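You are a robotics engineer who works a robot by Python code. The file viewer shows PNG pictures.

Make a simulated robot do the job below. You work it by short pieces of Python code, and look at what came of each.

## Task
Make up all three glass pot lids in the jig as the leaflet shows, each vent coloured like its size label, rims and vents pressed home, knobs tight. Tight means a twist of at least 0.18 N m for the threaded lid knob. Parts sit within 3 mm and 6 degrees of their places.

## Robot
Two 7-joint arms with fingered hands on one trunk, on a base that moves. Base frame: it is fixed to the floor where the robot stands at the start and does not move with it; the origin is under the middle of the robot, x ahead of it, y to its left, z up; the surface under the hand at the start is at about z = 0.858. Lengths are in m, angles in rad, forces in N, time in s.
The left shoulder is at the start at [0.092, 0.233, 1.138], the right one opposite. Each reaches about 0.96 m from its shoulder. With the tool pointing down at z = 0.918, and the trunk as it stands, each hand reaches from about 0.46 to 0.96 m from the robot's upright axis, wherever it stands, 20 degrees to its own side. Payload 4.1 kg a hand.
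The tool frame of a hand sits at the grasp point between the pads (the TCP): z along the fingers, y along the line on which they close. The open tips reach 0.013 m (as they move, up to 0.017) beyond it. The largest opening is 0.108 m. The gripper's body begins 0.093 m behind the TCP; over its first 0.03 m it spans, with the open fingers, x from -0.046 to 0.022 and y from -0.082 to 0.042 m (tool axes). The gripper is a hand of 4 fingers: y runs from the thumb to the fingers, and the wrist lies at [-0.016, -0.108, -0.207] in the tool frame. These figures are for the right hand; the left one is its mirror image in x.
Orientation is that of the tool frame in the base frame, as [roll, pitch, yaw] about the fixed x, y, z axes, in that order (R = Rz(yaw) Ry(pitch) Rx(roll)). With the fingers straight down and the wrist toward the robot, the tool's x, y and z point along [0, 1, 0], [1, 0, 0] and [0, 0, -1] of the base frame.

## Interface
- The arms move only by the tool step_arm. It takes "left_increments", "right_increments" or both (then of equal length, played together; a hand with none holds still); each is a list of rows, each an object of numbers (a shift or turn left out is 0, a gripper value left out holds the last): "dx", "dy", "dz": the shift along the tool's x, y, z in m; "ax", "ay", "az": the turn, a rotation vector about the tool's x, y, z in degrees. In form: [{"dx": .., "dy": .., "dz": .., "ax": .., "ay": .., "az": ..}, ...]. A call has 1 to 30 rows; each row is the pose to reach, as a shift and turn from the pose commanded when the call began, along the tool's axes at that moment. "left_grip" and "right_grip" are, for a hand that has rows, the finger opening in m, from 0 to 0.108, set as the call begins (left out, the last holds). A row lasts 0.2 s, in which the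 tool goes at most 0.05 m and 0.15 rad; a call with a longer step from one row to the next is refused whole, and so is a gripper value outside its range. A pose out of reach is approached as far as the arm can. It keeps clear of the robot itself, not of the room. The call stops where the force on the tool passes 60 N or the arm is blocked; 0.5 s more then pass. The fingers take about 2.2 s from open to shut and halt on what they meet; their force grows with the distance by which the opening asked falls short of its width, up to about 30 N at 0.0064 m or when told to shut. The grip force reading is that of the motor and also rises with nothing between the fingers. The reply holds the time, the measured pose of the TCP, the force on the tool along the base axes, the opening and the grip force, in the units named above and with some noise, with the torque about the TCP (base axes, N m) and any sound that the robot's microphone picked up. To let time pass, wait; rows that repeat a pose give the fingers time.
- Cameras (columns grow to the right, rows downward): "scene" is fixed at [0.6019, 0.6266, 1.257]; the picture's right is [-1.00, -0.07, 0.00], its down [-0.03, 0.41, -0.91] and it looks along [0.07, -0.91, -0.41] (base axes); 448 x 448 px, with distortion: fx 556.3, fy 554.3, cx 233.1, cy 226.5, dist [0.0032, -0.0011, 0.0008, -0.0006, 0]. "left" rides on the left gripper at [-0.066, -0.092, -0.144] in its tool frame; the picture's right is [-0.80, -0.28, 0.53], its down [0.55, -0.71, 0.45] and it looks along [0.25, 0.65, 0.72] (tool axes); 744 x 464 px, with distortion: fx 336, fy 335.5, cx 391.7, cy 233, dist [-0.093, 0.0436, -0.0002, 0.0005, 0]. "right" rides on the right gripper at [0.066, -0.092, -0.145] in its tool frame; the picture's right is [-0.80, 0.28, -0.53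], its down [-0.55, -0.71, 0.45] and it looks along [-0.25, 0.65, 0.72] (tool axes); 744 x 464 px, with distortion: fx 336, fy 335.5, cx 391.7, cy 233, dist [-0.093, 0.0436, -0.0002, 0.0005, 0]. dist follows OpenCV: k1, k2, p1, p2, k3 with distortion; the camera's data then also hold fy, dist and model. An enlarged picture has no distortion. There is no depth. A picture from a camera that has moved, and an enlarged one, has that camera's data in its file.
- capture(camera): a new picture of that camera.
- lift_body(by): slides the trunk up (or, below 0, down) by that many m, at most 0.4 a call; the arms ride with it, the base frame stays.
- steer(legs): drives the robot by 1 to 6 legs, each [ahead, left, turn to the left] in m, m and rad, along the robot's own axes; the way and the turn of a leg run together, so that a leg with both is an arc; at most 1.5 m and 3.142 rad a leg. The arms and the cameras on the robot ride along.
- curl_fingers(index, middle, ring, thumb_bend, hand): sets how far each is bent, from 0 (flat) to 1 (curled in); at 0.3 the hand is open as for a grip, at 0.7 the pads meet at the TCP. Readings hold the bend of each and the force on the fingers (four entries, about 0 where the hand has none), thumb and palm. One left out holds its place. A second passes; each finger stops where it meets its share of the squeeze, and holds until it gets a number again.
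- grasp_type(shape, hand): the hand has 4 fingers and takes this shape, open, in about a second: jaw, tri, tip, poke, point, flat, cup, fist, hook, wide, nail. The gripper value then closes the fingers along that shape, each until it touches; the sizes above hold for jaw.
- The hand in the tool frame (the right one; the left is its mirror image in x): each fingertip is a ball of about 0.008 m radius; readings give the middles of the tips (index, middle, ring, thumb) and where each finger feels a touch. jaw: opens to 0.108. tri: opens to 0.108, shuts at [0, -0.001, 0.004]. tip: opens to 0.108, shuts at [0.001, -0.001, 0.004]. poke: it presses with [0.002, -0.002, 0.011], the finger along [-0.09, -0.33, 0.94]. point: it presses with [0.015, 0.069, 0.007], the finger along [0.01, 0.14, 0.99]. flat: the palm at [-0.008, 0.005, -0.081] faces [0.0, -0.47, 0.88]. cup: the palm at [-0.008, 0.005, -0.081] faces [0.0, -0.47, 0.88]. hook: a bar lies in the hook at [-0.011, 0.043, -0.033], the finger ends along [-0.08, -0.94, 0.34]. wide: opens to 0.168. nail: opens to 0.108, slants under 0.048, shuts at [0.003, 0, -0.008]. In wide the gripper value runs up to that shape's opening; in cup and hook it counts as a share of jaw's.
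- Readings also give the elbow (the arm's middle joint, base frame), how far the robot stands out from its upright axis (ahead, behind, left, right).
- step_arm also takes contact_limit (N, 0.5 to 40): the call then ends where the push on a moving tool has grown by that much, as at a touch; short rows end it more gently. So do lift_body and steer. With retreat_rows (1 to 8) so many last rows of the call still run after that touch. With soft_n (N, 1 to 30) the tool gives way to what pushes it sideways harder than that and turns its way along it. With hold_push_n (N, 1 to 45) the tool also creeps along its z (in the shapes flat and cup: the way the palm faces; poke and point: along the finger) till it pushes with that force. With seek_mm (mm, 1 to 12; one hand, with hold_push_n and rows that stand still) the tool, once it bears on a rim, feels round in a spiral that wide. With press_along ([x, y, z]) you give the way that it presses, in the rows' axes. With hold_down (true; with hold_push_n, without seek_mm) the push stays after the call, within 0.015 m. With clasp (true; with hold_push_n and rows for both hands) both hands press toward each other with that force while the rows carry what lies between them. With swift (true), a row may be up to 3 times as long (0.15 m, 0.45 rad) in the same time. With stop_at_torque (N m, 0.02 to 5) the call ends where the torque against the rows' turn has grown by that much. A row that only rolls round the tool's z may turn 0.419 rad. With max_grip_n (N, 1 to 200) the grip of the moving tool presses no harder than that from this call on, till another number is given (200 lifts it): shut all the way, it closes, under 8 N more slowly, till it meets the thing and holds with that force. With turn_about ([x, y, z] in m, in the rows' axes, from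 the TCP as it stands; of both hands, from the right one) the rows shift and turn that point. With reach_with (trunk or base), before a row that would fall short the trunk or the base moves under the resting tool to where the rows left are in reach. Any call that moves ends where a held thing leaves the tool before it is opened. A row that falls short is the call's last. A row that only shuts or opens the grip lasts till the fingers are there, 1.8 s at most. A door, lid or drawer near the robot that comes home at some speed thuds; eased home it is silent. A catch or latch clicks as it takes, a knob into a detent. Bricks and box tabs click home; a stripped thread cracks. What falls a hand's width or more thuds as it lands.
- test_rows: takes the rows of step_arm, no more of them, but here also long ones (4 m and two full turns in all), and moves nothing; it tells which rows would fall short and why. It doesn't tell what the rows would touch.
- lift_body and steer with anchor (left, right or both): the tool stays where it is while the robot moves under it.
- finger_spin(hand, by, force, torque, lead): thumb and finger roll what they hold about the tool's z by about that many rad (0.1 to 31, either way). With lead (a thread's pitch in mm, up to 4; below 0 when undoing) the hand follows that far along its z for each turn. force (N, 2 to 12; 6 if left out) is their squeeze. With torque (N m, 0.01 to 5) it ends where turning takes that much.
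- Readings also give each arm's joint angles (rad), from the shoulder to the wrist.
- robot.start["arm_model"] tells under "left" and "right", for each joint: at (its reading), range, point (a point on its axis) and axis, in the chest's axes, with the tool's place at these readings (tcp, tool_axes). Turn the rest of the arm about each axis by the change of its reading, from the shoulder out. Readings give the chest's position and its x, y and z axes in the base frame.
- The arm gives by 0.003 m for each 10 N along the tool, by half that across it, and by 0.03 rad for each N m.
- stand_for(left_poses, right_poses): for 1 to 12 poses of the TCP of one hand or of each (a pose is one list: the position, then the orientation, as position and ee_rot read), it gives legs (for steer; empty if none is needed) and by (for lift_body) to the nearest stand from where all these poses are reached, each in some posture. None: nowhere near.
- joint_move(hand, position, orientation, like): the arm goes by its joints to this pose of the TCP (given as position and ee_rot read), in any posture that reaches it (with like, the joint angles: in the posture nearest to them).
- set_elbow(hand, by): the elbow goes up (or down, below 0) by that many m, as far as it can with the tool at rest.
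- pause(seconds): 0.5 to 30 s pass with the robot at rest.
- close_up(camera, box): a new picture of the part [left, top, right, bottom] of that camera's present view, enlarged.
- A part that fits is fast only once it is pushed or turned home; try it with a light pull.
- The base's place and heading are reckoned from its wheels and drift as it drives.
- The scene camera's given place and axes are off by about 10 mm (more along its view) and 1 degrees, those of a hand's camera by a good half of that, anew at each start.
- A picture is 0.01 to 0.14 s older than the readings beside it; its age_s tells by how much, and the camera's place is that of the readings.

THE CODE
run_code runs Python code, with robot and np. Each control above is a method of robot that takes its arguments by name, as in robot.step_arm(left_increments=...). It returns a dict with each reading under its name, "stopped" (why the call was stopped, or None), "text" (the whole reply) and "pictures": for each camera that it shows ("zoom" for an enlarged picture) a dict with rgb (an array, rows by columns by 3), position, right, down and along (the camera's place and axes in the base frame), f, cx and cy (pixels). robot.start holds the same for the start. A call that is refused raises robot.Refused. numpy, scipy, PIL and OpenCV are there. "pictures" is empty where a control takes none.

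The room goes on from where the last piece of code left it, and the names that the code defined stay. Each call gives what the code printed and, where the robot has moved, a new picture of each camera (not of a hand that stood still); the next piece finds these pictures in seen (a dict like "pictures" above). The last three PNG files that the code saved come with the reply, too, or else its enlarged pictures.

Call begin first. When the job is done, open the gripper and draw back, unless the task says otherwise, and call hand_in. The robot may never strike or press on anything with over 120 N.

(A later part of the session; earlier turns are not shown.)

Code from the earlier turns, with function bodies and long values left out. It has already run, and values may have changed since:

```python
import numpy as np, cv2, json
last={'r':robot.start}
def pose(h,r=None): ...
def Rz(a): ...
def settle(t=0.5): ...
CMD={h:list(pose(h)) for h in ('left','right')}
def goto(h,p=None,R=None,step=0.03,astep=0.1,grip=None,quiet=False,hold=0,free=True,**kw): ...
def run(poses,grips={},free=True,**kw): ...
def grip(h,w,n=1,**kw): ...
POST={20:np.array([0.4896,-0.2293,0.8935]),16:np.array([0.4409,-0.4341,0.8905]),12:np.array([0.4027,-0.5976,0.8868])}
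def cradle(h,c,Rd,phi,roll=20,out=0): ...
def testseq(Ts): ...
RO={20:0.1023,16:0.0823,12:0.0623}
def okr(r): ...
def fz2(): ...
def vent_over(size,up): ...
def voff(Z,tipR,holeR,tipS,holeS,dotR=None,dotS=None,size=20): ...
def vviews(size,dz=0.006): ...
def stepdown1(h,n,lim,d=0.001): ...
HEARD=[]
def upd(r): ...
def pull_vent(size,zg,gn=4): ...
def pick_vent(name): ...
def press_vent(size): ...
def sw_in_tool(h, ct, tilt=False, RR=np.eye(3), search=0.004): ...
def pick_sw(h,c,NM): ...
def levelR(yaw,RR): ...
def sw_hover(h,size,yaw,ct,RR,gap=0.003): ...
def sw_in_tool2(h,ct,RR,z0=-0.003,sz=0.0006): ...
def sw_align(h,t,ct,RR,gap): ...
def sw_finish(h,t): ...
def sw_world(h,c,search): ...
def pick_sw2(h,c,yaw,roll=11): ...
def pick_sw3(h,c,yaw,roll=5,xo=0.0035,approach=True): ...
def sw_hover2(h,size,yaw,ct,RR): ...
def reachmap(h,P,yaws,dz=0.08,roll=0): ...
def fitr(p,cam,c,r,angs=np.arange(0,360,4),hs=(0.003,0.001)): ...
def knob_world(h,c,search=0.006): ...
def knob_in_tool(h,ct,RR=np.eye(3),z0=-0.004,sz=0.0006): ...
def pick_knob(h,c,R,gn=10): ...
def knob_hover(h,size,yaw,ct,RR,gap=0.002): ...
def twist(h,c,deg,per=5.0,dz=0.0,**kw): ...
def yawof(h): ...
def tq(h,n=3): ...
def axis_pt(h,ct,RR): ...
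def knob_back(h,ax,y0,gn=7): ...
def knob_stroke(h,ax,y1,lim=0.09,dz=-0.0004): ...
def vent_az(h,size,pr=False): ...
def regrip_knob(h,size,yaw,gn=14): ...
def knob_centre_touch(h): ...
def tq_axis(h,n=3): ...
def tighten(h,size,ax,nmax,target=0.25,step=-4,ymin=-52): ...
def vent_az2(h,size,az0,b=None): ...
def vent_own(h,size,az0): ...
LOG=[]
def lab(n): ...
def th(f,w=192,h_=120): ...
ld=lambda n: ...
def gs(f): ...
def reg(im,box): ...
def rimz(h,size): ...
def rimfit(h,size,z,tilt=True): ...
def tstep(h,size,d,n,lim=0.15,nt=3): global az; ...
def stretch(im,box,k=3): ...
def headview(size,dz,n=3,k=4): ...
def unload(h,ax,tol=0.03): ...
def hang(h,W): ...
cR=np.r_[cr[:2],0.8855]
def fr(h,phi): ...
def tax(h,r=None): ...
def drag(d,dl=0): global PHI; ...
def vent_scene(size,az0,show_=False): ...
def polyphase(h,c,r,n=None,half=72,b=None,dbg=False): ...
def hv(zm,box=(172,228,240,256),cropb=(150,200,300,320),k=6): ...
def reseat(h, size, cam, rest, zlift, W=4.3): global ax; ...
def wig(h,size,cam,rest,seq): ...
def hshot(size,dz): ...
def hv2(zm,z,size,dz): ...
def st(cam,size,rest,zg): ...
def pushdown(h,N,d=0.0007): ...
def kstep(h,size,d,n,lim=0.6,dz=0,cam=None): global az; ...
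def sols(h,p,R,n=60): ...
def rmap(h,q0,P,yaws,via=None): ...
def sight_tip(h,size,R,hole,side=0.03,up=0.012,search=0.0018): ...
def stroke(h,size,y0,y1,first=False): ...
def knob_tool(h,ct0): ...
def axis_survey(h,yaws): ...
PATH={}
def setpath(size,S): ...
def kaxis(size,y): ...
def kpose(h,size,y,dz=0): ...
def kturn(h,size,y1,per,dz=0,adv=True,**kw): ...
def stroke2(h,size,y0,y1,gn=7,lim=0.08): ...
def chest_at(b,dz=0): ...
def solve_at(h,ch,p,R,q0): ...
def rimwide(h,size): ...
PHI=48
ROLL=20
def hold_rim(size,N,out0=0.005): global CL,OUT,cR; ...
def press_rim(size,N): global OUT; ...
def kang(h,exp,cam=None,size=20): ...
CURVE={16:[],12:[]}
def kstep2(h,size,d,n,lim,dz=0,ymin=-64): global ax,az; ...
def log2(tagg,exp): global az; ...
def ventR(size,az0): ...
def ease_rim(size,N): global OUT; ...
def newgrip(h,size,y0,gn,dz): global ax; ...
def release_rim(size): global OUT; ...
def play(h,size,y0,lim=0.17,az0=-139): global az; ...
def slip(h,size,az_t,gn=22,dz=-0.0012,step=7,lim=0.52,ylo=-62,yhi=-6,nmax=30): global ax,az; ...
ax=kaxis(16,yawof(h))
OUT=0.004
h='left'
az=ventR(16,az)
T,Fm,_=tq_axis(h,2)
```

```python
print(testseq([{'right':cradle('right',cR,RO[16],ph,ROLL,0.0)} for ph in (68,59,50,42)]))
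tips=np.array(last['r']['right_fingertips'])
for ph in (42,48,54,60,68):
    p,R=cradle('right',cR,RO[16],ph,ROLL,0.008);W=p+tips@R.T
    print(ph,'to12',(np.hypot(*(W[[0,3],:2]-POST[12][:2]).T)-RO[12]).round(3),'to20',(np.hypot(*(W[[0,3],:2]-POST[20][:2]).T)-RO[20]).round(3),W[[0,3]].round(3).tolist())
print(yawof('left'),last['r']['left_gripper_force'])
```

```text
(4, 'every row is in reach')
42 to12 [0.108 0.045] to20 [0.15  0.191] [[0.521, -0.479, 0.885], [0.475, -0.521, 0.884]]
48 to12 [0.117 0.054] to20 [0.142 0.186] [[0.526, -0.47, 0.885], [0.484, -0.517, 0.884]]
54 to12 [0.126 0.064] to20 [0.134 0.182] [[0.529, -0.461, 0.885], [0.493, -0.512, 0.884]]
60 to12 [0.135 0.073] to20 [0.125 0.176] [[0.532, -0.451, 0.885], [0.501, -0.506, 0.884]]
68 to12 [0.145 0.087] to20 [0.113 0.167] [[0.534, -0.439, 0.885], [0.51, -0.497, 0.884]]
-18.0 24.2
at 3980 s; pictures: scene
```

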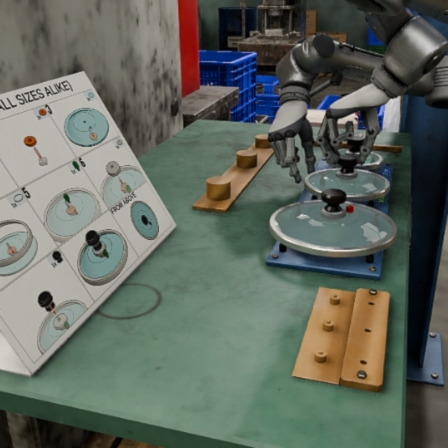

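```python
def toPHI(size,ph):
    global PHI
    n=int(max(1,np.ceil(abs(ph-PHI)/3)))
    okr(run({'right':[cradle('right',cR,RO[size],PHI+(ph-PHI)*k/n,ROLL,OUT) for k in range(1,n+1)]},free=False));PHI=ph
def dstep(size,d,n,Tt=0.15,dz=-0.002,lim=0.62,azt=-140,phimin=42):
    global az,ax
    mv=0
    for k in range(n):
        if PHI+d<phimin or az<azt+1: return True
        T=tq_axis(h,1)[0];dl=float(np.clip(mv+(T-Tt)/0.06,-4,3))
        if yawof(h)+dl<-62: return False
        p,R=CMD['right'];c=np.r_[cR[:2],0];m=4;y0=yawof(h)
        okr(run({'right':[(c+Rz(d*j/m)@(p-c),Rz(d*j/m)@R) for j in range(1,m+1)],h:[kpose(h,size,y0+dl*j/m,dz) for j in range(1,m+1)]},free=False));globals()['PHI']+=d
        ax=kaxis(size,yawof(h));T,Fm,_=tq_axis(h,1);tr=tax('right');T2,_,_=tq_axis(h,1);tr=(tr+tax('right'))/2;T=(T+T2)/2
        a2=ventR(size,az+mv);mv=min(0,a2-az);az=a2;ka=kang(h,mv,size=size)
        print(PHI,round(yawof(h),1),'T',round(T,2),'TR',round(tr,2),'sum',round(T+tr,2),Fm.round(1),fr('right',PHI),'knob',ka,'vent',az)
        if T+tr>lim: return False
    return False
newgrip(h,16,-14,22,-0.002)
toPHI(16,62);OUT=0.005;press_rim(16,11)
az=ventR(16,az);print(az,kang(h,0,size=16))
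print(dstep(16,-2,8))
print(rimfit('right',16,0.889)[:2])
```

```text
grip [-0.25, 2.36, 4.27] 22.5 (np.float64(-245.8), 0.035)
  out -4.6 [  0.8 -13.9   0.2] [8.1, 0.0, 0.0, 0.1, 4.7, 0.0] (array([ 0.4387, -0.4316,  0.8887]), array([-0.1, -0.4]))
-97.2 (np.float64(-245.2), 0.029)
60 -15.5 T 0.12 TR 0.14 sum 0.26 [-1.3  3.1  5.9] [  1.8 -13.5   0.4] knob (np.float64(-246.7), 0.031) vent -98.2
58 -17.2 T 0.18 TR 0.32 sum 0.5 [0.6 2.8 4. ] [  2.6 -13.2   0.2] knob (np.float64(-247.3), 0.032) vent -98.9
56 -17.5 T 0.18 TR 0.4 sum 0.58 [-1.8  2.5  3.7] [  3.6 -15.8   0.6] knob (np.float64(-247.6), 0.03) vent -99.3
54 -17.6 T 0.09 TR 0.4 sum 0.49 [-1.   3.1  5.4] [  3.2 -13.3   0.3] knob (np.float64(-247.4), 0.031) vent -99.3
52 -18.9 T 0.14 TR 0.34 sum 0.48 [0.1 1.3 3.7] [  2.8 -14.5   0.4] knob (np.float64(-247.6), 0.03) vent -99.4
50 -18.8 T 0.23 TR 0.33 sum 0.56 [-0.4  3.2  3.6] [  2.4 -14.2   0.5] knob (np.float64(-248.4), 0.035) vent -99.9
48 -19.0 T 0.11 TR 0.36 sum 0.47 [0.6 3.7 3.8] [  2.9 -13.9   0.1] knob (np.float64(-248.9), 0.034) vent -100.6
46 -19.8 T 0.1 TR 0.41 sum 0.51 [1.2 1.3 3. ] [  2.9 -13.    0.4] knob (np.float64(-249.3), 0.032) vent -100.8
False
(array([ 0.4395, -0.431 ,  0.889 ]), array([-0.2, -0.4]))
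at 4027 s; pictures: scene, right, 6771_zoom.png, 6777_zoom.png, 6779_zoom.png
```

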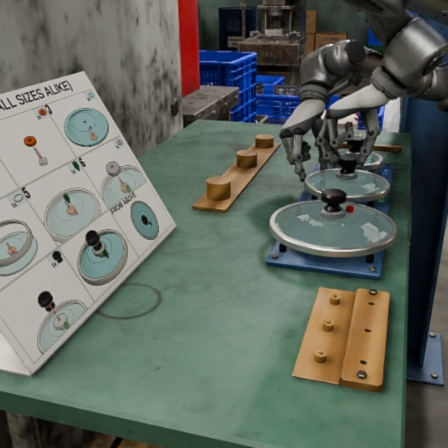

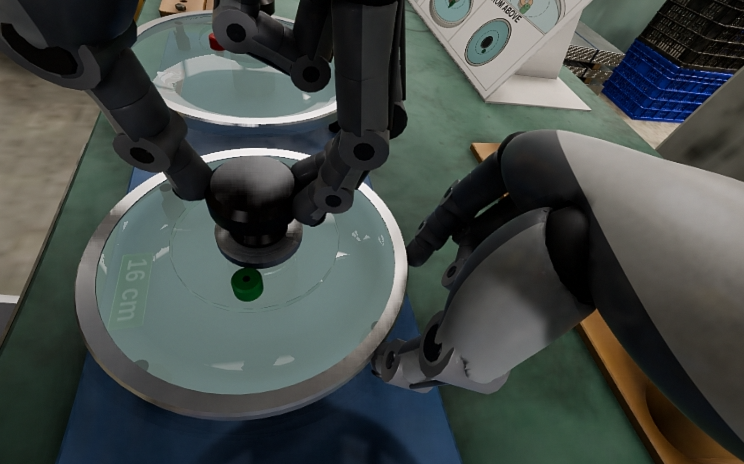

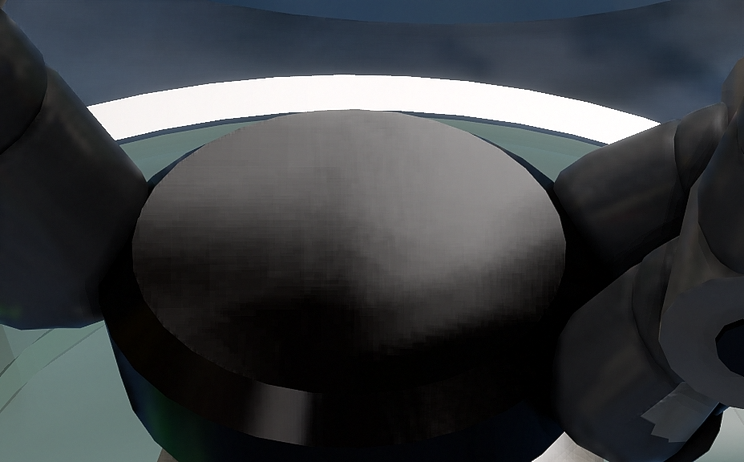

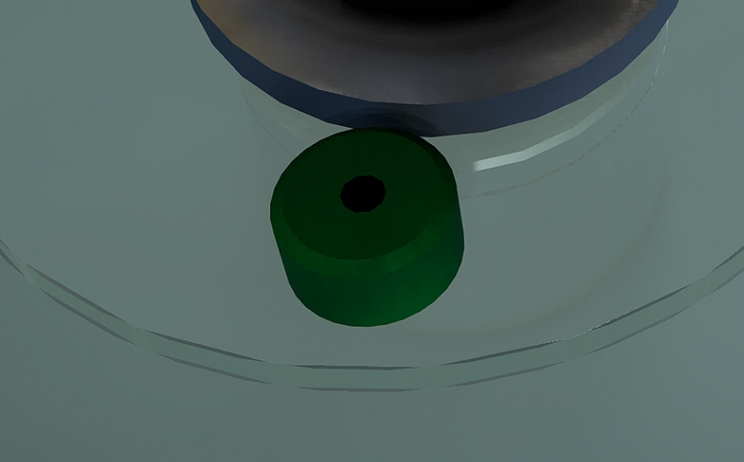

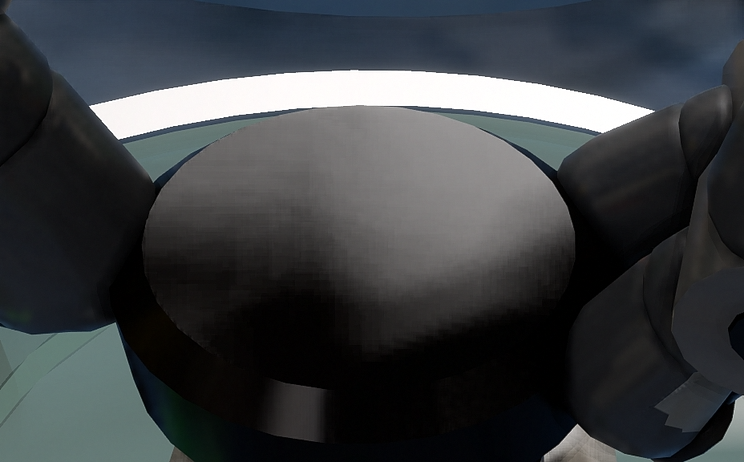

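```python
okr(kturn(h,16,yawof(h)+2,1.0,dz=-0.002,adv=False))
release_rim(16);toPHI(16,60)
newgrip(h,16,-60,27,-0.002)
OUT=0.003;press_rim(16,11)
az=ventR(16,az);print(az,kang(h,0,size=16))
def kback(h,size,d,n,dz=-0.002,ymax=-6,lim=0.56):
    global az,ax
    for k in range(n):
        if yawof(h)+d>ymax: return False
        okr(kturn(h,size,yawof(h)+d,1.6,dz=dz))
        ax=kaxis(size,yawof(h));T,Fm,_=tq_axis(h,1);tr=tax('right');T2,_,_=tq_axis(h,1);tr=(tr+tax('right'))/2;T=(T+T2)/2
        ka=kang(h,d*0.55 if k<2 else d*0.9,size=size);az=ventR(size,az)
        print(round(yawof(h)),'T',round(T,2),'TR',round(tr,2),'sum',round(T+tr,2),Fm.round(1),'knob',ka,'vent',az)
        if abs(T)>lim: return False
    return True
print(kback(h,16,4,8))
```

```text
! ['stopped in row 4 (right hand): the held thing left the tool; the commanded pose is now the measured one']
  grip [2.26, 0.67, 3.89] 27.1 (np.float64(-244.1), 0.029)
  out -3.0 [  0.7 -12.7   1.7] [8.0, 0.0, 0.0, 0.0, 3.9, 0.0] (array([ 0.439 , -0.4316,  0.8887]), array([-0.4, -0.5]))
-95.0 (np.float64(-243.6), 0.034)
-56 T -0.19 TR 0.06 sum -0.14 [2.1 1.8 5.5] knob (np.float64(-242.0), 0.029) vent -94.2
-52 T -0.33 TR 0.14 sum -0.19 [2.7 1.5 2.4] knob (np.float64(-239.7), 0.029) vent -93.3
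-48 T -0.29 TR 0.15 sum -0.14 [1.4 2.4 3.5] knob (np.float64(-236.7), 0.035) vent -93.1
-44 T -0.28 TR 0.21 sum -0.07 [0.5 3.8 6. ] knob (np.float64(-232.4), 0.031) vent -93.0
-40 T -0.29 TR 0.17 sum -0.12 [3.4 4.2 4.5] knob (np.float64(-230.1), 0.029) vent -92.8
-36 T -0.26 TR 0.18 sum -0.08 [0.5 2.5 5.1] knob (np.float64(-225.1), 0.028) vent -92.8
-32 T -0.26 TR 0.2 sum -0.06 [1.1 2.6 2.9] knob (np.float64(-221.0), 0.029) vent -92.7
-28 T -0.26 TR 0.22 sum -0.04 [1.4 4.2 4.4] knob (np.float64(-216.4), 0.028) vent -92.6
True
at 4073 s; pictures: scene, right, left, 6877_zoom.png, 6879_zoom.png, 6881_zoom.png
```

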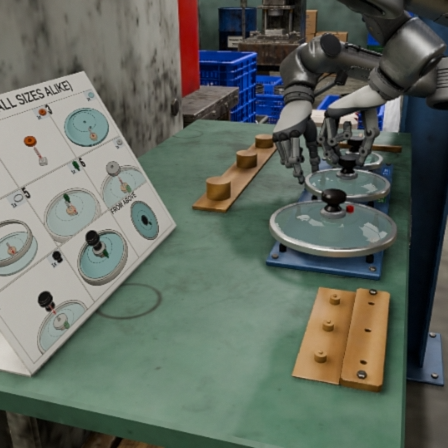

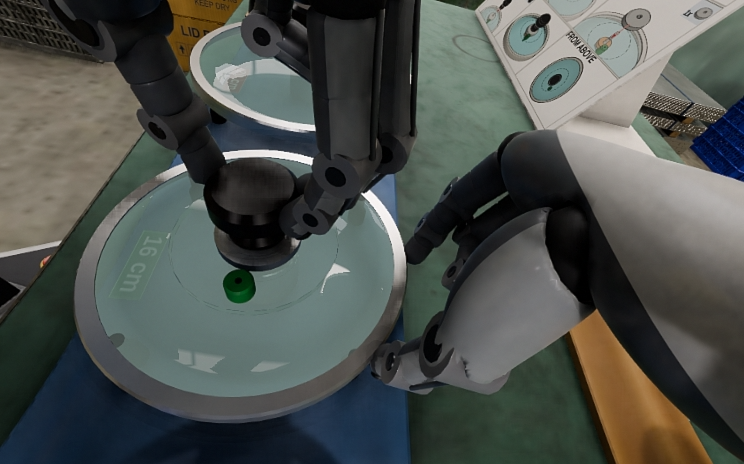

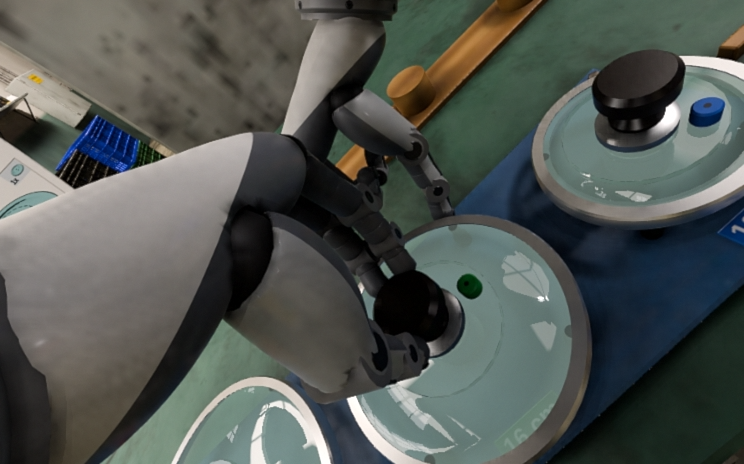

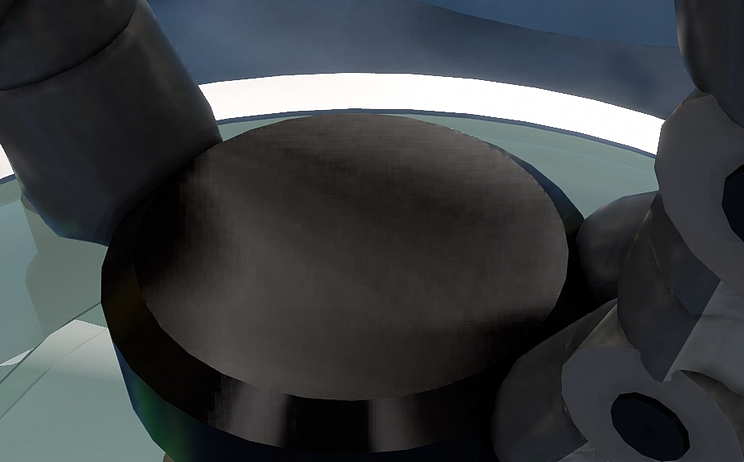

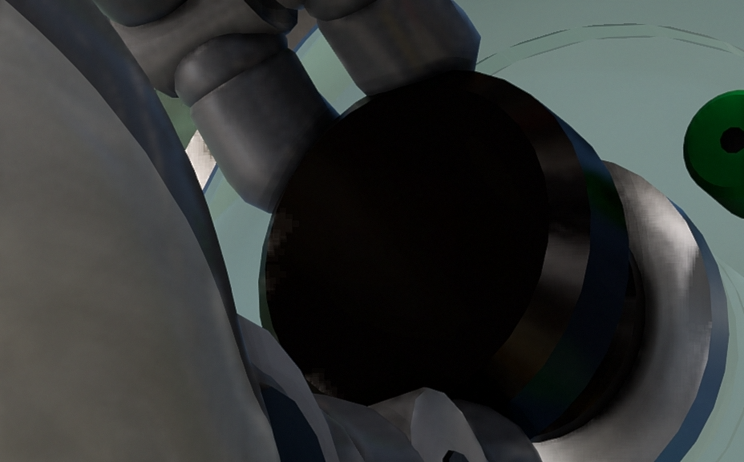

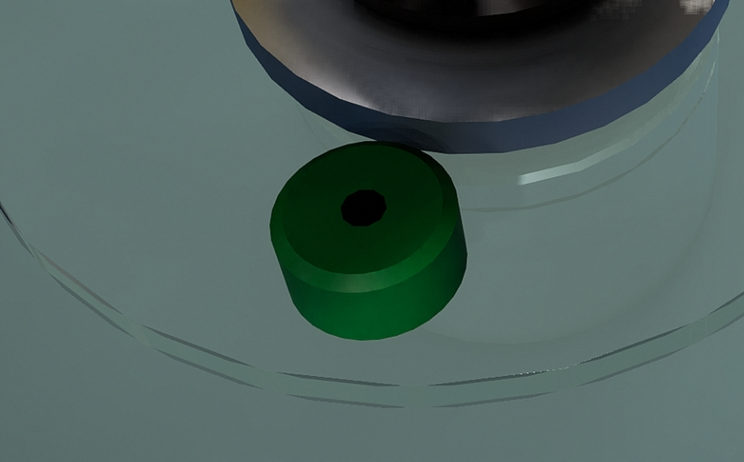

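```python
print(kback(h,16,7,3,ymax=-6))
okr(kturn(h,16,yawof(h)-3.5,1.5,dz=-0.002,adv=False))
release_rim(16)
newgrip(h,16,-7,24,0.0008)
az=ventR(16,az);print(az)
print(slip(h,16,-136,gn=24,dz=0.0008,step=6,lim=0.42))
print(rimfit('right',16,0.889)[:2])
```

```text
-21 T -0.21 TR 0.18 sum -0.04 [-0.1  4.4  3.8] knob (np.float64(-209.9), 0.024) vent -92.6
-14 T -0.2 TR 0.17 sum -0.03 [-2.2  4.   4.1] knob (np.float64(-202.5), 0.026) vent -92.6
-7 T -0.14 TR 0.1 sum -0.04 [0.5 5.1 4.4] knob (np.float64(-194.5), 0.029) vent -92.8
True
  grip [0.05, 1.1, 0.65] 24.2 (np.float64(-196.6), 0.033)
-93.8
-13 [0.172 0.165] [0.2 1.4 2.2] knob (np.float64(-201.3), 0.035) vent -97.7
-19 [0.194 0.205] [0.8 1.3 2.1] knob (np.float64(-206.5), 0.035) vent -100.7
-25 [0.085 0.035] [1.4 1.6 6. ] knob (np.float64(-206.0), 0.034) vent -99.0
  grip [0.5, 1.29, 0.05] 17.1 (np.float64(-205.0), 0.034)
-12 [0.345 0.395] [-0.4  1.3  0.2] knob (np.float64(-207.1), 0.035) vent -99.6
-18 [0.383 0.363] [-0.7  0.6 -0.3] knob (np.float64(-211.9), 0.032) vent -99.9
-24 [0.394 0.405] [-0.5 -1.7  2.4] knob (np.float64(-217.7), 0.033) vent -99.9
-30 [0.397 0.449] [ 0.2 -0.1  2.8] knob (np.float64(-223.5), 0.035) vent -100.2
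False
(array([ 0.4407, -0.4331,  0.8886]), array([-0. , -0.3]))
at 4122 s; pictures: scene, right, 6976_zoom.png, 6980_zoom.png, 6982_zoom.png
```

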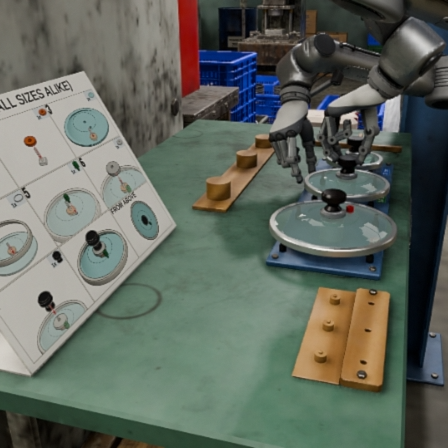

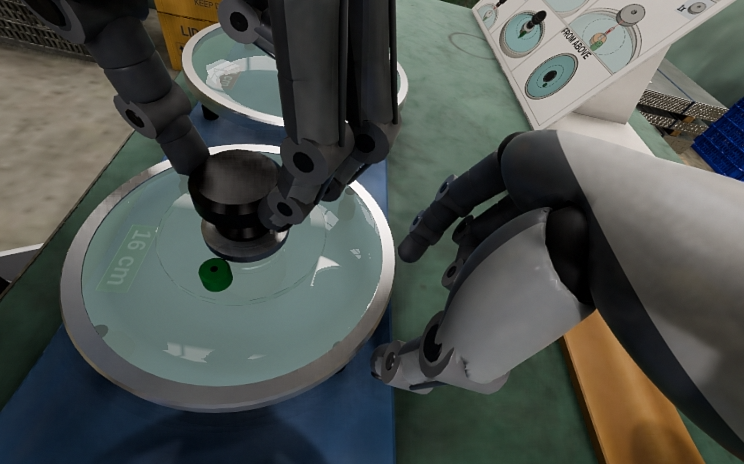

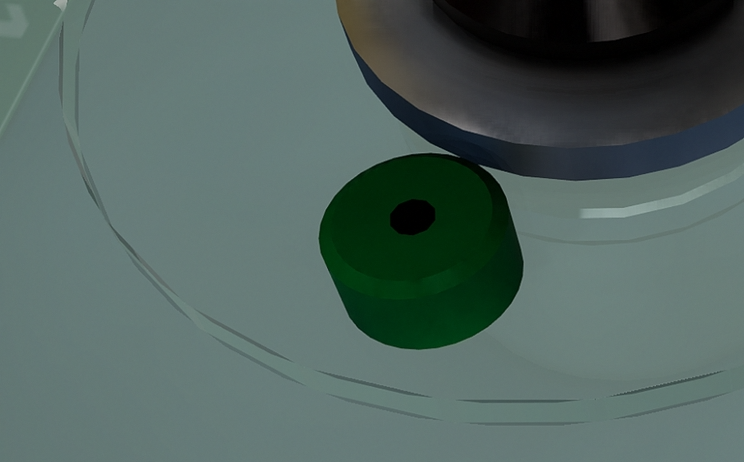

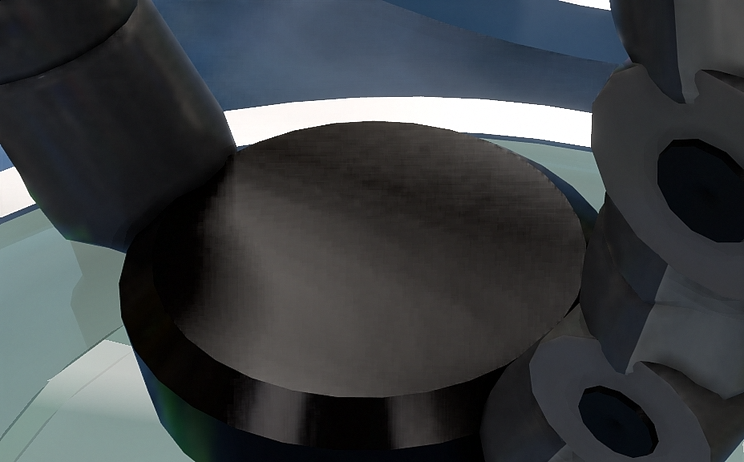

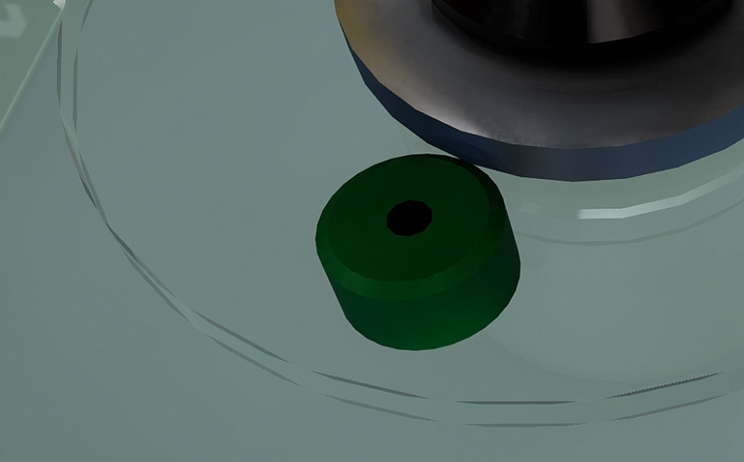

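```python
def hstep(size,d,n,dz,lim=0.5,W=2.6,azt=None,ymin=-62,ymax=-6,dzmax=0.0045):
    global az,ax,DZ
    DZ=dz;mv=0
    for k in range(n):
        if not ymin<=yawof(h)+d<=ymax: return 'yaw'
        if azt is not None and (azt-az)*np.sign(d)<1: return 'az'
        okr(kturn(h,size,yawof(h)+d,1.5,dz=DZ));ax=kaxis(size,yawof(h))
        T,Fm,_=tq_axis(h,2);a2=ventR(size,az+mv);mv=a2-az;az=a2;ka=kang(h,d*0.6,size=size);cr=rimfit('right',size,0.8895)
        LOG.append((size,ka[0],az,T,Fm[2]))
        print(round(yawof(h)),'dz',round(DZ*1000,1),'T',round(T,3),Fm.round(1),'gf',last['r'][h+'_gripper_force'],'knob',ka,'vent',az,'rim',(cr[0]*1000).round(1),cr[1])
        if abs(T)>lim: return 'lim'
        if cr[0][2]>0.8912: DZ-=0.0004
        elif Fm[2]>-W+0.3 and cr[0][2]<0.8903 and DZ<dzmax: DZ+=0.0004
    return 'n'
LOG=[]
newgrip(h,16,-7,24,0.0)
hang(h,2.4);DZ=CMD[h][0][2]-kpose(h,16,yawof(h),0)[0][2];print(DZ,rimfit('right',16,0.889)[:2])
az=ventR(16,az);print(az,kang(h,0,size=16))
print(hstep(16,-4,12,DZ,lim=0.45))
```

```text
grip [0.25, -0.43, -0.14] 16.1 (np.float64(-221.6), 0.032)
  hang 3 [-0.3 -0.7 -2.5]
0.0019999999999997797 (array([ 0.4406, -0.4329,  0.8888]), array([-0.1, -0.3]))
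-99.6 (np.float64(-222.2), 0.033)
-11 dz 2.0 T 0.281 [ 0.1 -1.5 -2.8] gf 24.5 knob (np.float64(-223.4), 0.032) vent -100.2 rim [ 440.6 -432.9  888.9] [-0.1 -0.2]
-15 dz 2.0 T 0.204 [ 0.6 -0.3  1. ] gf 23.8 knob (np.float64(-223.4), 0.033) vent -100.4 rim [ 440.6 -432.9  888.7] [-0.2 -0.3]
-19 dz 2.4 T 0.029 [1.1 0.5 4.9] gf 4.8 knob (np.float64(-223.1), 0.033) vent -100.1 rim [ 440.7 -433.1  888.6] [-0.1 -0.3]
-23 dz 2.8 T 0.061 [ 1.2 -1.5  5.3] gf 4.7 knob (np.float64(-223.2), 0.033) vent -100.1 rim [ 440.7 -433.   888.7] [-0.1 -0.3]
-27 dz 3.2 T 0.081 [ 1.6 -1.2  5. ] gf 4.9 knob (np.float64(-223.2), 0.032) vent -100.1 rim [ 440.8 -433.1  888.6] [-0.1 -0.2]
-31 dz 3.6 T 0.095 [ 2.9 -0.6  5.4] gf 5.3 knob (np.float64(-223.4), 0.03) vent -100.1 rim [ 440.7 -433.1  888.7] [-0.1 -0.3]
-35 dz 4.0 T 0.101 [ 1.8 -0.5  4.8] gf 4.8 knob (np.float64(-223.3), 0.029) vent -100.2 rim [ 440.7 -433.1  888.7] [-0.  -0.2]
-39 dz 4.4 T 0.089 [-0.3 -0.2  4.9] gf 5.2 knob (np.float64(-223.3), 0.03) vent -100.1 rim [ 440.7 -433.1  888.6] [-0.1 -0.3]
-43 dz 4.8 T 0.104 [ 1.4 -1.   5. ] gf 4.8 knob (np.float64(-223.3), 0.033) vent -100.1 rim [ 440.7 -433.1  888.7] [-0.1 -0.2]
-47 dz 4.8 T 0.081 [ 1.4 -1.4  4.2] gf 5.2 knob (np.float64(-223.3), 0.031) vent -100.2 rim [ 440.7 -433.1  888.7] [-0.  -0.2]
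-51 dz 4.8 T 0.108 [ 0.3 -0.3  5.1] gf 4.8 knob (np.float64(-223.2), 0.031) vent -100.1 rim [ 440.8 -433.1  888.6] [ 0.1 -0.2]
-55 dz 4.8 T 0.105 [ 2.9 -1.1  4.4] gf 5.0 knob (np.float64(-223.0), 0.035) vent -100.2 rim [ 440.6 -433.2  888.6] [ 0. -0.]
n
at 4171 s; pictures: scene, left, 7113_zoom.png, 7120_zoom.png, 7122_zoom.png
```

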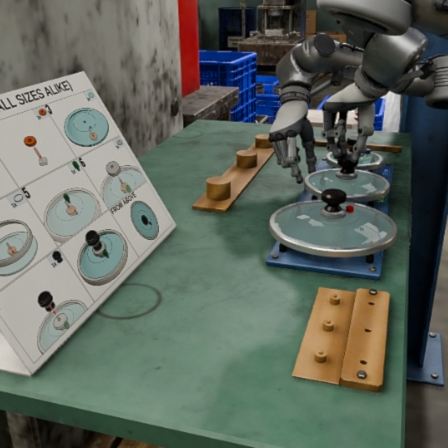

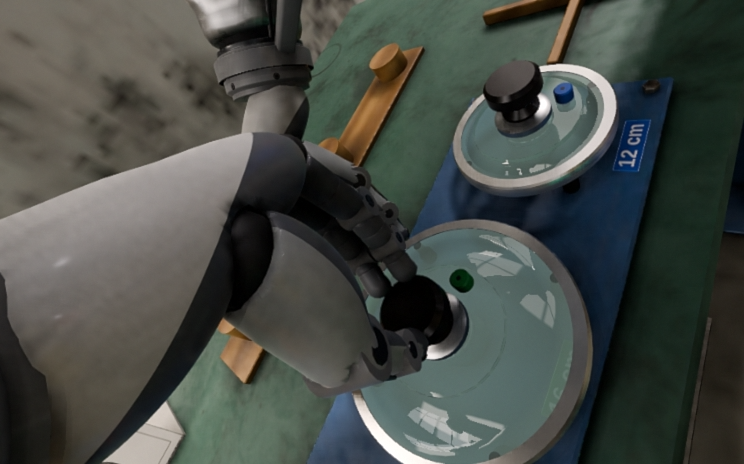

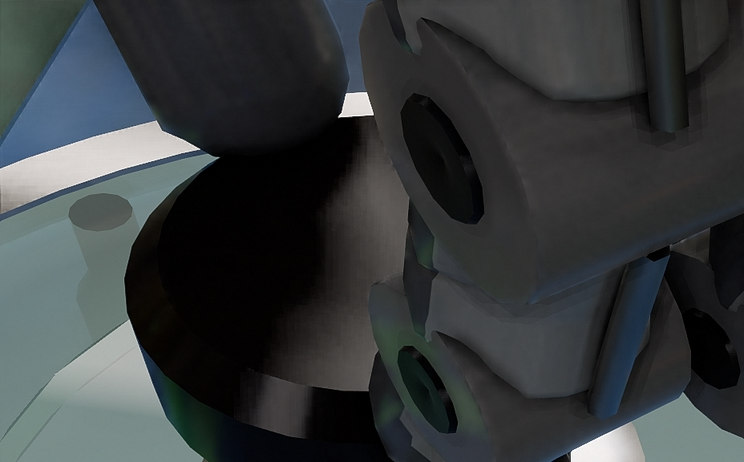

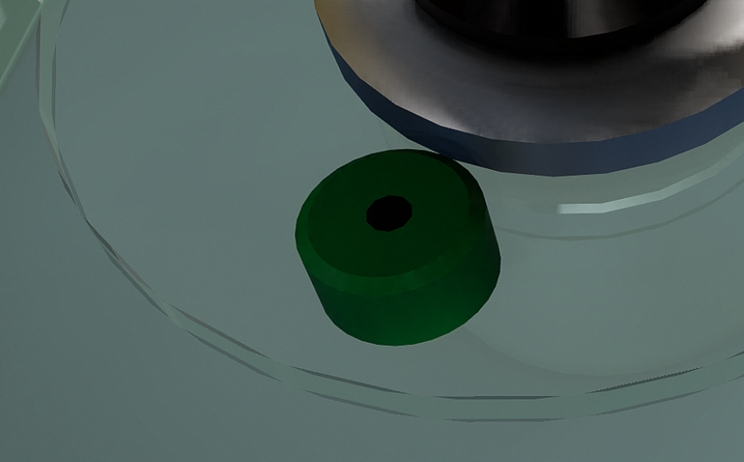

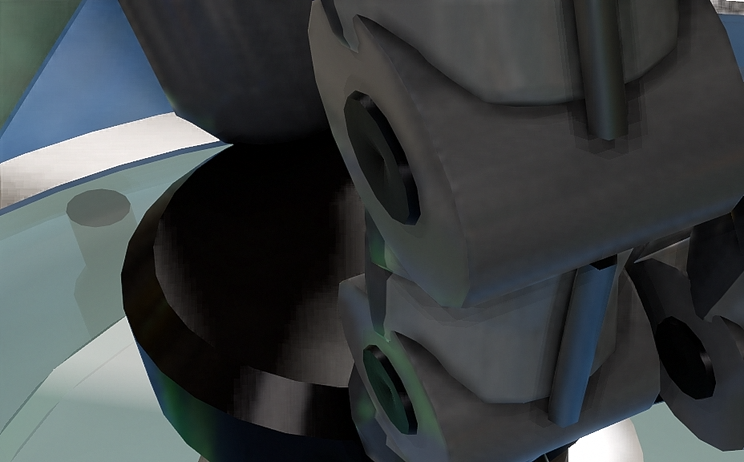

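```python
def newgrip2(h,size,y0,gn,zg):
    global ax
    grip(h,0.047,n=2);grip(h,0.047,n=1);okr(goto(h,*kpose(h,size,yawof(h),0.001),step=0.002,quiet=True,free=False));okr(kturn(h,size,y0,8,dz=0.001,adv=False))
    okr(goto(h,*kpose(h,size,y0,zg),step=0.001,quiet=True,free=False));settle();print('  open F',last['r'][h+'_mean force'],'z err',round((pose(h)[0][2]-CMD[h][0][2])*1000,1))
    grip(h,0.0,n=4,max_grip_n=gn);grip(h,0.0,n=2);settle();ax=kaxis(size,y0)
    print('  grip',last['r'][h+'_mean force'],last['r'][h+'_gripper_force'],kang(h,0,size=size),last['r'][h+'_touch'],last['r'][h+'_fingertips'],last['r'][h+'_finger forces'])
print(PATH[16]['z'],POST[16][2]+0.0465)
newgrip2(h,16,-7,24,-0.0035)
c1,n_,e_=knob_tool(h,np.array([0.0007,0.0005,-0.007]));print(c1,n_,e_)
```

```text
0.9360200569125434 0.9375935789317608
  open F [-0.02, -0.11, 0.39] z err 4.7
  grip [1.49, -0.16, 0.21] 23.9 (np.float64(-222.8), 0.032) [[-0.0085, 0.0144, 0.005], [0.0073, 0.0158, 0.0036], None, [0.0033, -0.0231, 0.0034]] [[-0.0102, 0.0192, 0.0034], [0.0109, 0.0203, 0.0041], [0.027, -0.0034, -0.0707], [0.0028, -0.0282, 0.0039]] [9.7, 10.3, 0.0, 0.0, 21.2, 0.0]
[ 0.0002 -0.0029 -0.0053] 103 0.85
at 4181 s; pictures: scene, left, 7136_zoom.png, 7139_zoom.png
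```

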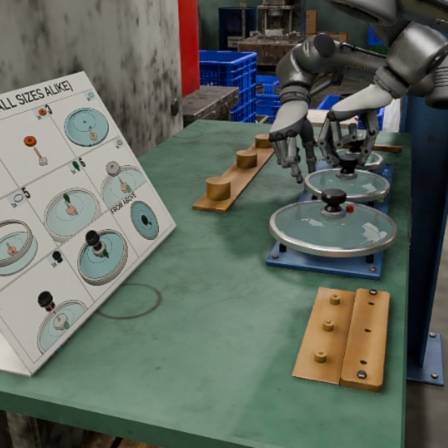

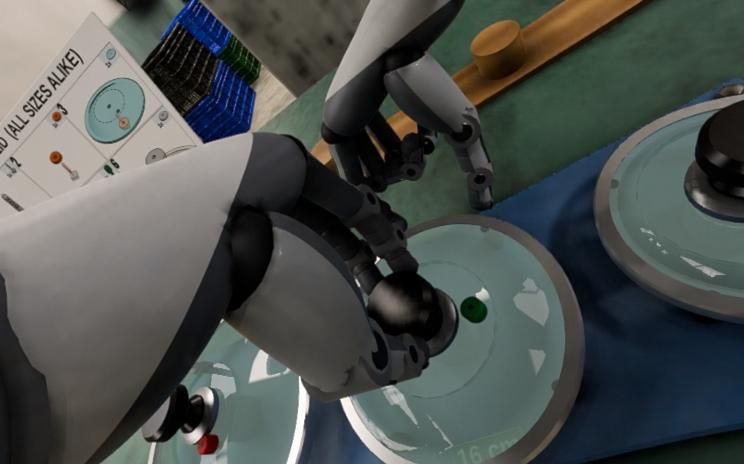

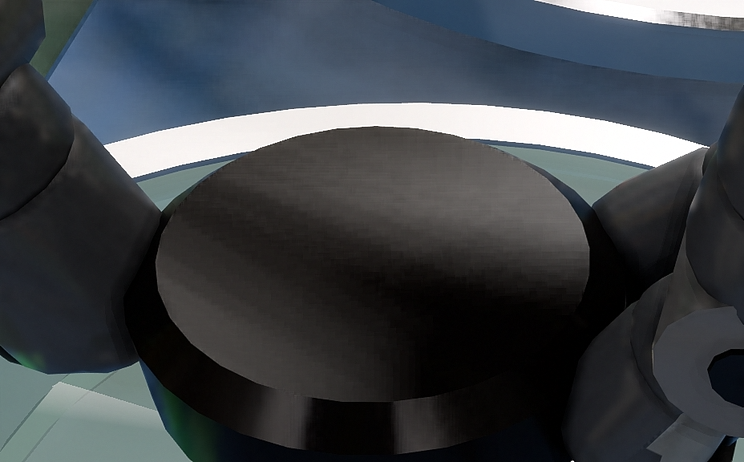

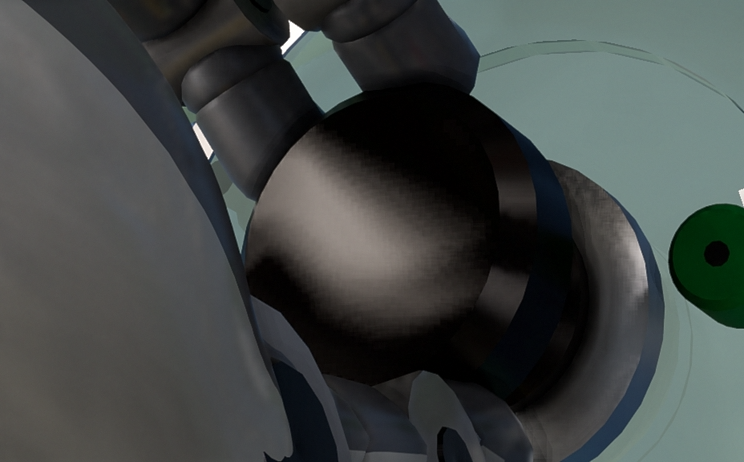

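```python
grip(h,0.047,n=2);grip(h,0.047,n=1);settle()
print((pose(h)[0]-CMD[h][0])*1000,(pose('right')[0]-CMD['right'][0])*1000)
old={y:kaxis(16,y) for y in (-7,-20,-34,-48,-62)}
S=axis_survey(h,[-7,-20,-34,-48,-62]);setpath(16,S)
for y in S: print(y,((kaxis(16,y)-old[y])*1000).round(1))
print((pose(h)[0]-CMD[h][0])*1000)
```

```text
[ 1.474  -0.7069  5.9799] [-1.954  -0.6555 -1.0894]
   -7 [ 0.9 -1.8 -4.1] 106 0.46 [ 439.  -430.7  932.6]
   -20 [ 0.4 -1.6 -3.3] 107 0.42 [ 439.2 -430.7  931.8]
   -34 [-0.9 -0.6 -2.9] 112 0.44 [ 439.5 -431.8  931.4]
   -48 [-0.5 -0.  -3. ] 117 0.47 [ 440.1 -431.6  931.6]
   -62 [-1.1  0.5 -3.7] 117 0.41 [ 439.7 -432.   932.3]
-7 [-2.4  0.6 -4.1]
-20 [-2.1  0.6 -4.1]
-34 [-1.8  0.8 -4.1]
-48 [-1.6  1.  -4.1]
-62 [-1.4  1.3 -4.1]
[ 1.0453 -1.5536  4.2799]
at 4190 s; pictures: scene, left, 7155_zoom.png, 7159_zoom.png, 7163_zoom.png
```

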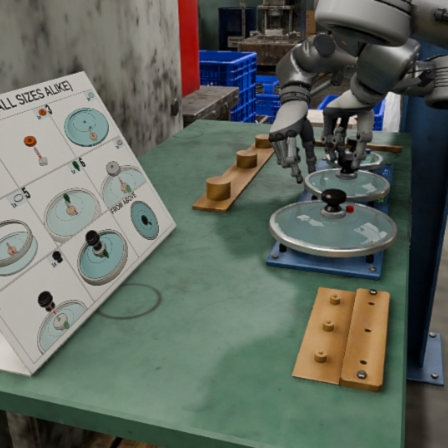

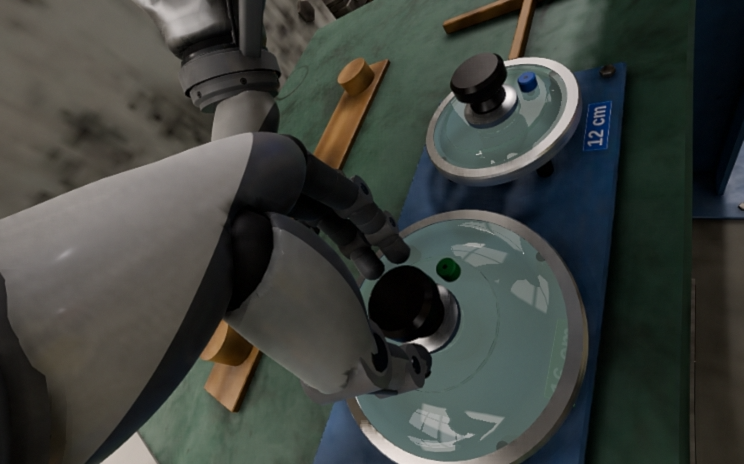

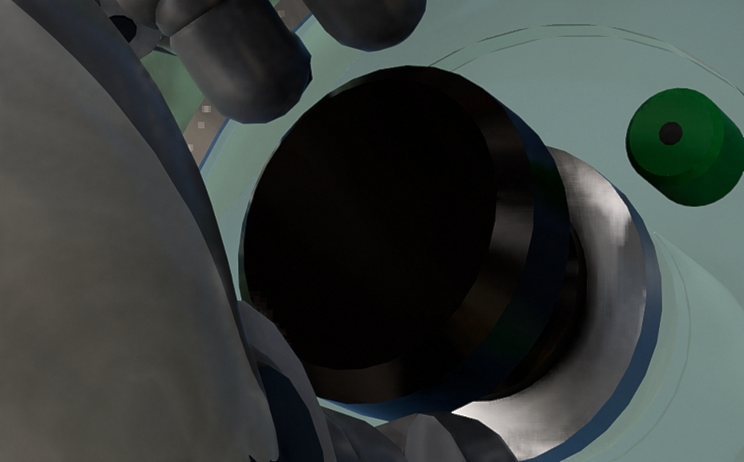

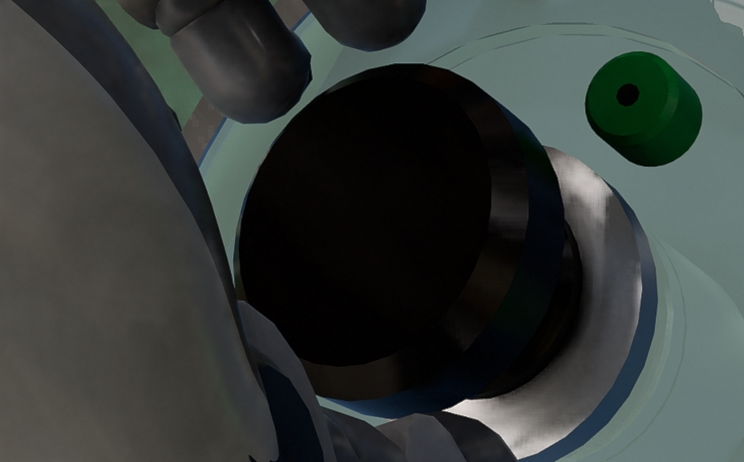

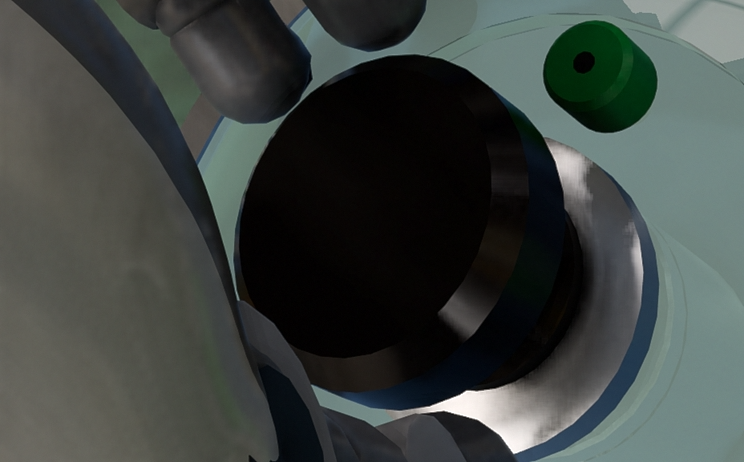

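```python
def hstep(size,d,n,dz,lim=0.5,W=2.6,azt=None,ymin=-62,ymax=-6,dzmax=0.004,z0=0.8888):
    global az,ax,DZ
    DZ=dz;mv=0
    for k in range(n):
        if not ymin<=yawof(h)+d<=ymax: return 'yaw'
        if azt is not None and (azt-az)*np.sign(d)<1: return 'az'
        okr(kturn(h,size,yawof(h)+d,1.5,dz=DZ));ax=kaxis(size,yawof(h))
        T,Fm,_=tq_axis(h,2);a2=ventR(size,az+mv);mv=a2-az;az=a2;ka=kang(h,d*0.6,size=size);cr=rimfit('right',size,0.8895)
        LOG.append((size,ka[0],az,T,Fm[2]))
        print(round(yawof(h)),'dz',round(DZ*1000,1),'T',round(T,3),Fm.round(1),'gf',last['r'][h+'_gripper_force'],'knob',ka,'vent',az,'rim',(cr[0]*1000).round(1),cr[1])
        if last['r'][h+'_gripper_force']<10: return 'grip'
        if abs(T)>lim: return 'lim'
        if cr[0][2]>z0+0.002: DZ-=0.0004
        elif Fm[2]>-W+0.3 and cr[0][2]<z0+0.0012 and DZ<dzmax: DZ+=0.0004
    return 'n'
newgrip2(h,16,-7,24,-0.0015)
hang(h,2.4);DZ=CMD[h][0][2]-kpose(h,16,yawof(h),0)[0][2];print(DZ,rimfit('right',16,0.889)[:2])
az=ventR(16,az);print(az,kang(h,0,size=16))
print(hstep(16,-4,12,DZ,lim=0.45))
```

```text
  open F [-0.06, 0.4, -0.09] z err 6.3
  grip [-0.26, -0.9, 0.15] 23.7 (np.float64(-222.6), 0.023) [[-0.0081, 0.0171, 0.0033], [0.008, 0.0176, 0.004], None, [0.002, -0.0201, 0.0028]] [[-0.0097, 0.022, 0.0045], [0.0099, 0.0219, 0.0038], [0.0265, -0.0052, -0.0714], [0.0026, -0.0252, 0.0037]] [11.9, 10.3, 0.0, 0.1, 22.2, 0.0]
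  hang 3 [-0.4 -0.7 -2.4]
0.0004999999999998339 (array([ 0.441 , -0.4326,  0.8895]), array([0.1, 0.1]))
-100.4 (np.float64(-223.6), 0.033)
-11 dz 0.5 T 0.329 [-0.9 -1.3 -3.5] gf 24.4 knob (np.float64(-224.8), 0.032) vent -101.1 rim [ 441.1 -432.6  889.6] [0.1 0.2]
-15 dz 0.5 T 0.291 [ 0.3  1.9 -2.8] gf 24.6 knob (np.float64(-225.0), 0.034) vent -101.0 rim [ 441.  -432.7  889.7] [-0.1 -0.2]
-19 dz 0.5 T 0.416 [ 1.1  2.6 -1.5] gf 24.3 knob (np.float64(-224.8), 0.035) vent -101.1 rim [ 440.7 -433.1  889.2] [-0.3 -0.6]
-23 dz 0.9 T 0.396 [ 1.8  3.2 -3.5] gf 24.4 knob (np.float64(-226.8), 0.033) vent -101.2 rim [ 440.7 -432.8  889.6] [-0.3 -0.8]
-27 dz 0.9 T 0.427 [ 1.4  3.9 -3.3] gf 24.2 knob (np.float64(-229.6), 0.034) vent -101.2 rim [ 440.6 -432.8  889.5] [-0.3 -0.9]
-31 dz 0.9 T 0.448 [ 1.4  2.8 -4.6] gf 23.9 knob (np.float64(-231.7), 0.034) vent -101.7 rim [ 440.7 -432.8  889.6] [-0.3 -0.8]
-35 dz 0.9 T 0.482 [ 1.7  2.5 -4. ] gf 24.8 knob (np.float64(-234.9), 0.034) vent -101.8 rim [ 440.7 -432.8  889.7] [-0.4 -0.7]
lim
at 4224 s; pictures: scene, left, 7247_zoom.png, 7254_zoom.png, 7256_zoom.png
```

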